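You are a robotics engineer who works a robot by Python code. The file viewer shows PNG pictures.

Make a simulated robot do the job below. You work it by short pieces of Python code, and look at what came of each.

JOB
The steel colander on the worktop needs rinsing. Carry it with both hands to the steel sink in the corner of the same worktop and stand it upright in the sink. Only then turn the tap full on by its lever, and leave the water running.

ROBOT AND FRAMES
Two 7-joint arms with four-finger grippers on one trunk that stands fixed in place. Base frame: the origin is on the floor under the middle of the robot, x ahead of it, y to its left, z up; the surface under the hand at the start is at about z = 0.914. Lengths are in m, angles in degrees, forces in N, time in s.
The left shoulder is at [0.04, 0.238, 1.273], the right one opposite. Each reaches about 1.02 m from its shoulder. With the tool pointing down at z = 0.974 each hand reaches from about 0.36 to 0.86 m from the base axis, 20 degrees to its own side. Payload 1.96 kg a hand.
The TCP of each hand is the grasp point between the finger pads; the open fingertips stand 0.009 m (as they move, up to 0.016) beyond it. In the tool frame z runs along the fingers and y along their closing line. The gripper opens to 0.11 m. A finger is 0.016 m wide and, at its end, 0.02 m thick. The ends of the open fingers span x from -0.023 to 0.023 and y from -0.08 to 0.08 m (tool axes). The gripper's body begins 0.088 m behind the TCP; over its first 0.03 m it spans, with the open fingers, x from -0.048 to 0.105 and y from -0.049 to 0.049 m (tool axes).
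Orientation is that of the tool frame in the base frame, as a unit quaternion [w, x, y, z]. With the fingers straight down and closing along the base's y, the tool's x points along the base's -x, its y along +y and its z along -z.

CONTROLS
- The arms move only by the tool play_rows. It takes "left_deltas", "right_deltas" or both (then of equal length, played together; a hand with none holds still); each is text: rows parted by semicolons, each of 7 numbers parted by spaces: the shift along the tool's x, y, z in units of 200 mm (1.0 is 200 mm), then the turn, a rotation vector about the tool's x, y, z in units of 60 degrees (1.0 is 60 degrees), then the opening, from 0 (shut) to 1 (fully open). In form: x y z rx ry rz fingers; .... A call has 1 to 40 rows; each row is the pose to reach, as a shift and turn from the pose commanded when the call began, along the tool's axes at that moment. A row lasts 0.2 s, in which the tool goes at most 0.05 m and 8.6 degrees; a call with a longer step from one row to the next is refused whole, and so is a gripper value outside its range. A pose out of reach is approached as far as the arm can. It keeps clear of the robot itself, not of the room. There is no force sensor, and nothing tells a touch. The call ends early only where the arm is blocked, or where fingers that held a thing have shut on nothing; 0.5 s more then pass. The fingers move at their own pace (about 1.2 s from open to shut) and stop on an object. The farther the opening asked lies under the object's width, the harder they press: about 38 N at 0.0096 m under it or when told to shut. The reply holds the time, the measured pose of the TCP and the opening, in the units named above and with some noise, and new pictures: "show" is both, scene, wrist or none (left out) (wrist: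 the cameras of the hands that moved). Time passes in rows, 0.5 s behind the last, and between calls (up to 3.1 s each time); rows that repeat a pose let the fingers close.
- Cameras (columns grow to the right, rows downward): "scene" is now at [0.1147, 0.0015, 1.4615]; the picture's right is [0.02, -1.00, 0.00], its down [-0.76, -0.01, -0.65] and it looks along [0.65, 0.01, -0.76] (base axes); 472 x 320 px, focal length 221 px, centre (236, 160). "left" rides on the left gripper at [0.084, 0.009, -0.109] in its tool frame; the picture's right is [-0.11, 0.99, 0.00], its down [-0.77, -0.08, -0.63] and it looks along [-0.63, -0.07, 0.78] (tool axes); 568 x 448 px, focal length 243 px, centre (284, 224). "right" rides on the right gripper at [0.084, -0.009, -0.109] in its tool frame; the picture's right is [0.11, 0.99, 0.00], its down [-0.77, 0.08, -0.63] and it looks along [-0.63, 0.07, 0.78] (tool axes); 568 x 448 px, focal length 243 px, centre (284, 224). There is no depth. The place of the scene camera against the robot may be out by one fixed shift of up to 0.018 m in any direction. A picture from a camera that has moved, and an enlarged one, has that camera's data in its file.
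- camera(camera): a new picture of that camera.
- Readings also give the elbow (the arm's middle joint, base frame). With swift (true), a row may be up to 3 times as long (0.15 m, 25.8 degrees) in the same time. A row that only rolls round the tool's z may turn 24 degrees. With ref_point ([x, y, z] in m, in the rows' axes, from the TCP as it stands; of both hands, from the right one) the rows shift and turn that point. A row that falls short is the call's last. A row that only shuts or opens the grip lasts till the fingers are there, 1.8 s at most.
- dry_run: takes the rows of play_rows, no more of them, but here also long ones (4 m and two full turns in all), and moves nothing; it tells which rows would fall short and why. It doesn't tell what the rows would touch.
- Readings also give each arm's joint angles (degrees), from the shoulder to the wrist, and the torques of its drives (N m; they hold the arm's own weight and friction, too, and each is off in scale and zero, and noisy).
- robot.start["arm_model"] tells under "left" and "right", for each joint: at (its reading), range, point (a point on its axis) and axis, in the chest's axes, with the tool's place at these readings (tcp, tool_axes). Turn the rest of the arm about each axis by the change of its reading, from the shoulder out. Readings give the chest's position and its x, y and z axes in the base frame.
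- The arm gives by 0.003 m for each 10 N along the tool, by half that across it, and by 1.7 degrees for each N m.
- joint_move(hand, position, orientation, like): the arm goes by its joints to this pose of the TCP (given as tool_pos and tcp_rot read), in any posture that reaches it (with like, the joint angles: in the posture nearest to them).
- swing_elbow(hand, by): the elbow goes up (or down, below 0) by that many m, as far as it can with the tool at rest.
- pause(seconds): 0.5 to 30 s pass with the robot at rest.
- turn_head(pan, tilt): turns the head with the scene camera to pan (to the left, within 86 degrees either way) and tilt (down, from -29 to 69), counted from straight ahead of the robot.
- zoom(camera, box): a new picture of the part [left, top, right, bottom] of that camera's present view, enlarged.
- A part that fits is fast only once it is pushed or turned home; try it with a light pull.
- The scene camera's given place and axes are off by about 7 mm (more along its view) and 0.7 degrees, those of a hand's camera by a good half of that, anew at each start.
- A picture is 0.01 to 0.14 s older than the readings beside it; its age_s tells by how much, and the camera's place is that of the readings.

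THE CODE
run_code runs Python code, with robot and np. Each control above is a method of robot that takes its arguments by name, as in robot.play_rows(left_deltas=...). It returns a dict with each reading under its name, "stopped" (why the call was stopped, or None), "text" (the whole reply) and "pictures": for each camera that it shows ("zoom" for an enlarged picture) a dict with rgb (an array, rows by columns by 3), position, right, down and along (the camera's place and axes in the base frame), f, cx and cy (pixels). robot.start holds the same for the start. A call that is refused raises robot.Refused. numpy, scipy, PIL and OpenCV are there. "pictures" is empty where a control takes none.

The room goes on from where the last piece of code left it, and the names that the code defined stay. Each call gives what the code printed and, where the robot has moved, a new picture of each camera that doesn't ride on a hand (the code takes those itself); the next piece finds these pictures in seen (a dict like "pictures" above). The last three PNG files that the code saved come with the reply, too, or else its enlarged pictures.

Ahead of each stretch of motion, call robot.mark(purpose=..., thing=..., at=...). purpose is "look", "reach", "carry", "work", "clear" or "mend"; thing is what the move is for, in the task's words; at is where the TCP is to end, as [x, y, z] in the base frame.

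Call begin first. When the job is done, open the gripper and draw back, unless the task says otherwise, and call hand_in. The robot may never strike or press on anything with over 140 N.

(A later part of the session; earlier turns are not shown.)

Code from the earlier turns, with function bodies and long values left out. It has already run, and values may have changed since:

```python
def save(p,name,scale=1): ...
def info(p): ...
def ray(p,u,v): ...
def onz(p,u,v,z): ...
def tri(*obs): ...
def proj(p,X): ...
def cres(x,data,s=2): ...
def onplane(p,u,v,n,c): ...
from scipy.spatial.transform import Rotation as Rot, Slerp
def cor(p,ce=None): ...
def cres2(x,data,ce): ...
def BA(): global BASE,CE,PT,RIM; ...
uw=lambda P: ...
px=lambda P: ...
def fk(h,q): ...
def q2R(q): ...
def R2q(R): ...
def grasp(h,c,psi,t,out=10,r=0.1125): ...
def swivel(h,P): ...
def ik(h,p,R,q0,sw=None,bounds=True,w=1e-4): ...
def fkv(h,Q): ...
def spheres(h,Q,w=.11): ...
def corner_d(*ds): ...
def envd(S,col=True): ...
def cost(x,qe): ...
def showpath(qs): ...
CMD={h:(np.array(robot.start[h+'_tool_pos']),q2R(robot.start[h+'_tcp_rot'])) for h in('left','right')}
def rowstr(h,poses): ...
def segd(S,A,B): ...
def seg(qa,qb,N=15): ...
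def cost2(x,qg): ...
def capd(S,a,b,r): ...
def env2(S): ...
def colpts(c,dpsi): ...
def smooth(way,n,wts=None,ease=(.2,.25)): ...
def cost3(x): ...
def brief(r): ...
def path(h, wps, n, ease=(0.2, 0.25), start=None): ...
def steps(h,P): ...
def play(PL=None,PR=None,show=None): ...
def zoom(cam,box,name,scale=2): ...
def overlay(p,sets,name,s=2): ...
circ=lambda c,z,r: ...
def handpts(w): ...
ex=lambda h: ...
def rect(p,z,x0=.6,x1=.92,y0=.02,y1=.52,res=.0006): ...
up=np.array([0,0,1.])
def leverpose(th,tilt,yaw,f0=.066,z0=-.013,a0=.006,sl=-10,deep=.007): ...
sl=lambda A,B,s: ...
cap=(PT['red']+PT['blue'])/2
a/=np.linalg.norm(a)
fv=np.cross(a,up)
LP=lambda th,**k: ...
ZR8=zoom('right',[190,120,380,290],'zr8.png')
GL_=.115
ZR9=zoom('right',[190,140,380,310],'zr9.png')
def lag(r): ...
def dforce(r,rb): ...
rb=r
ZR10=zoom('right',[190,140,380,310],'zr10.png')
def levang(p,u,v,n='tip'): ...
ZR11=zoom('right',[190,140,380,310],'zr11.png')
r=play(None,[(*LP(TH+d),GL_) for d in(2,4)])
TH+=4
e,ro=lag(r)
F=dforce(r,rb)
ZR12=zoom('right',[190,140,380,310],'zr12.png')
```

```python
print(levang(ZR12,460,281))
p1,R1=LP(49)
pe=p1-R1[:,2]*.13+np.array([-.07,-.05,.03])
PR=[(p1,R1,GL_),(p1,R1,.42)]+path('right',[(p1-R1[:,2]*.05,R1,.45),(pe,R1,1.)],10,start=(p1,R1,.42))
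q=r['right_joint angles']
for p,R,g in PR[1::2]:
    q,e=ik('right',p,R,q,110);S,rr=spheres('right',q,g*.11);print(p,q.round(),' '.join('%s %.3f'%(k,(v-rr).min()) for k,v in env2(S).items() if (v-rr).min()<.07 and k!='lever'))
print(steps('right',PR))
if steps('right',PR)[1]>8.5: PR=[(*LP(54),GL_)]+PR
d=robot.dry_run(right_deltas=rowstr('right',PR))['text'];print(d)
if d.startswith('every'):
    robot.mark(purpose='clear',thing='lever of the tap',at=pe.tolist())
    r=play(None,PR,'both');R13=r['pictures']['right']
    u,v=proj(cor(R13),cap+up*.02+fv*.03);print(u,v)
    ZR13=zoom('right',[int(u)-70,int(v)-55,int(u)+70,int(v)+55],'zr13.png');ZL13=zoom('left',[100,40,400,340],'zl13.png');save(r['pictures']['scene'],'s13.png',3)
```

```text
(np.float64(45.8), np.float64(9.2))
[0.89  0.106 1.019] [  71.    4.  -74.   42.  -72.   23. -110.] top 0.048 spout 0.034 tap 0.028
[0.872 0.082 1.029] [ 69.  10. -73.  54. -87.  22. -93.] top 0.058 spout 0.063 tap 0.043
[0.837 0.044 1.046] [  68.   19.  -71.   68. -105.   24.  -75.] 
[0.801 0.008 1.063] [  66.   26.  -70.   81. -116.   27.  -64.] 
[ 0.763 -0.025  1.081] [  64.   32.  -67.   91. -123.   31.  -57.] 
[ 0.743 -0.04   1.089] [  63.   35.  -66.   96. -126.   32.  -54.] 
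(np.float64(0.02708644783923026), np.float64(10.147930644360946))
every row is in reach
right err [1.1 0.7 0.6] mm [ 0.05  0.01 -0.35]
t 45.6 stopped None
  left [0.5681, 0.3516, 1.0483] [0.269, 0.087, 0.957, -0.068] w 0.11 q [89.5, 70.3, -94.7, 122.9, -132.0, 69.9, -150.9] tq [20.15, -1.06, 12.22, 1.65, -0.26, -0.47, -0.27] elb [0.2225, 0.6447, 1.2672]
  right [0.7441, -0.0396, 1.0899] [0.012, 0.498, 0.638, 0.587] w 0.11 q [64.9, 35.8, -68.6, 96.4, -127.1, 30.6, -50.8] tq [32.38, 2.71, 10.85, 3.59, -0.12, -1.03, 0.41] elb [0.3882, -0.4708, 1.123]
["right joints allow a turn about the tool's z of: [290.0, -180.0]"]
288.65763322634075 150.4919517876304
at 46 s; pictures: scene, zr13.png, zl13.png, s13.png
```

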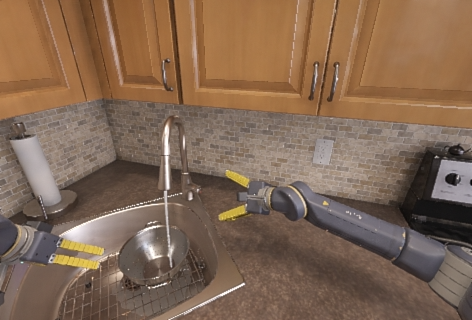

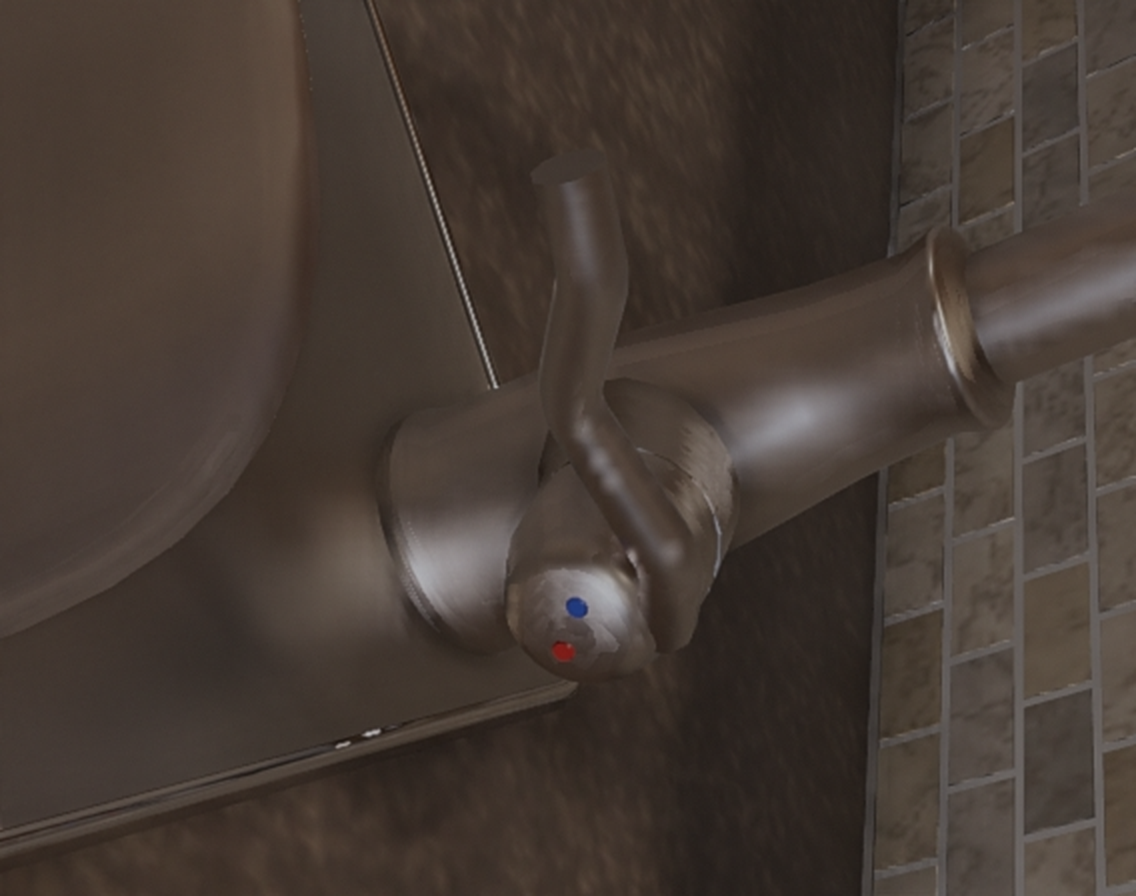

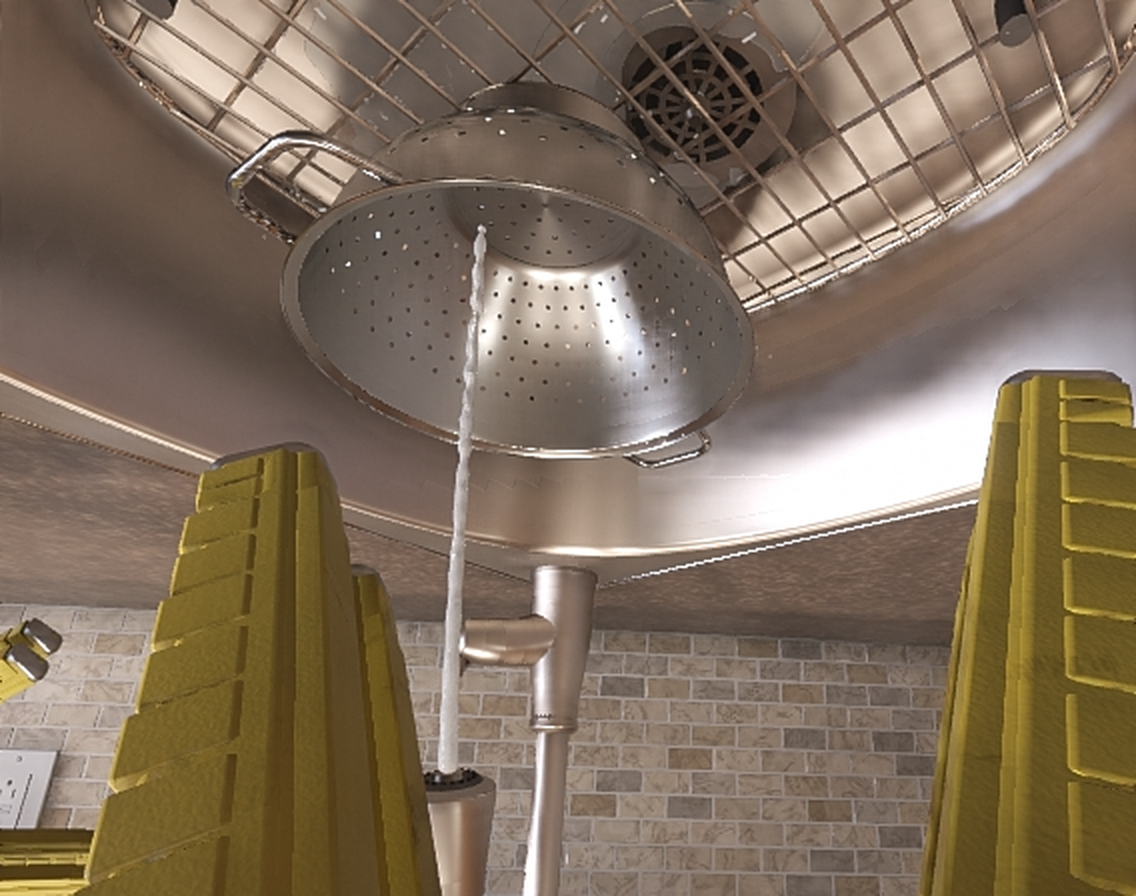

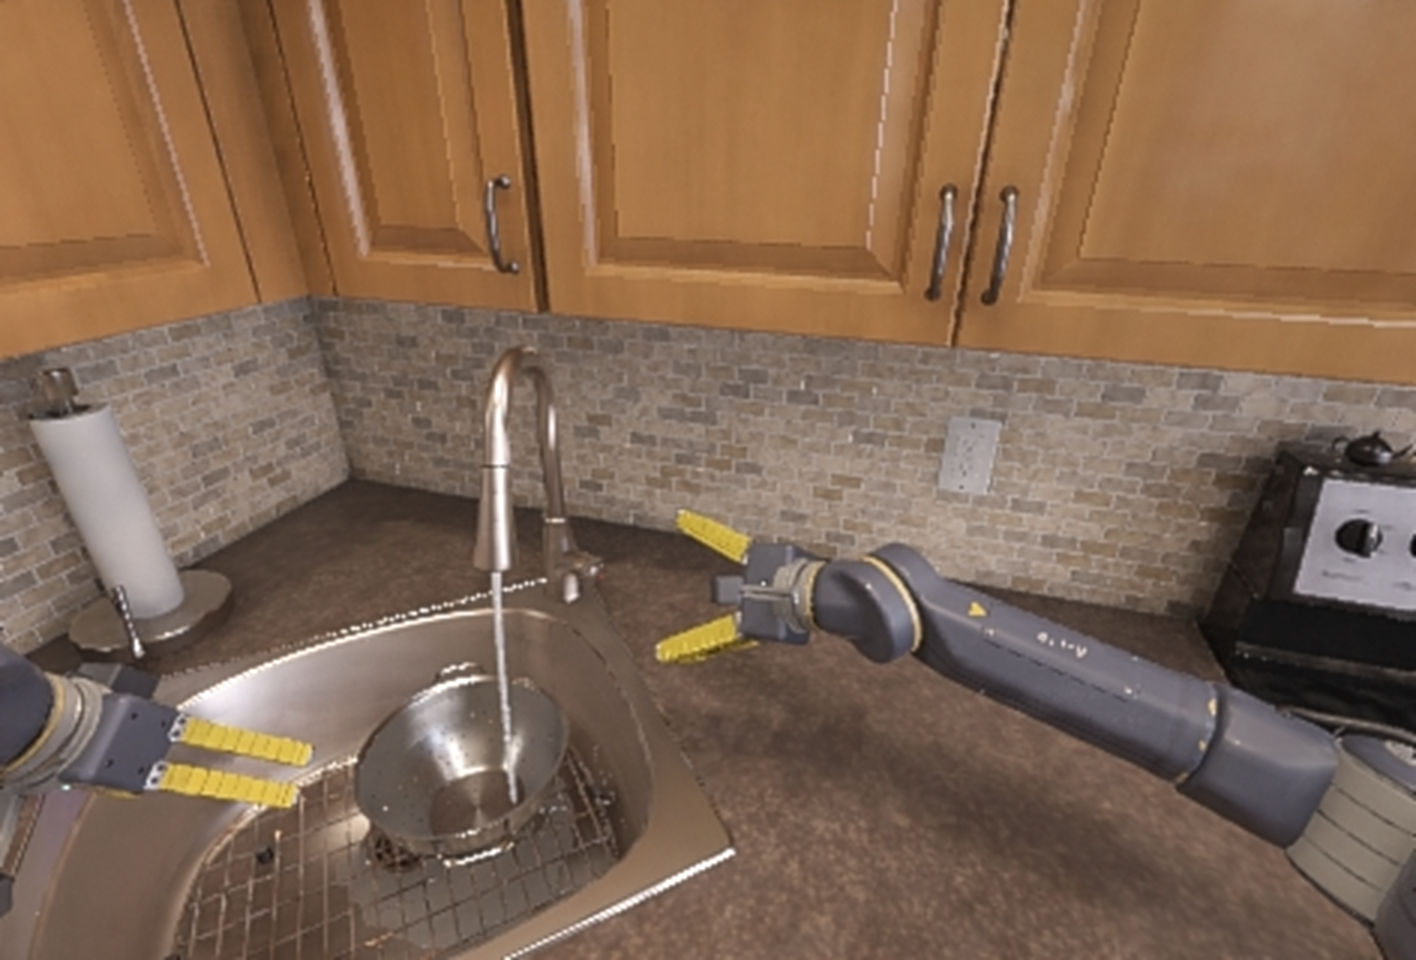

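```python
print(levang(ZR13,569,167),proj(cor(ZR13),cap)*2)
dv=proj(cor(ZR13),cap)*2-[570,629.5];print(levang(ZR13,569+dv[0],167+dv[1]))
```

```text
(np.float64(45.7), np.float64(1.8)) [559.757 632.778]
(np.float64(44.7), np.float64(6.7))
at 46 s; pictures: none, as the robot has not moved
```

Request:
hand_in()

```text
Handed in.
```

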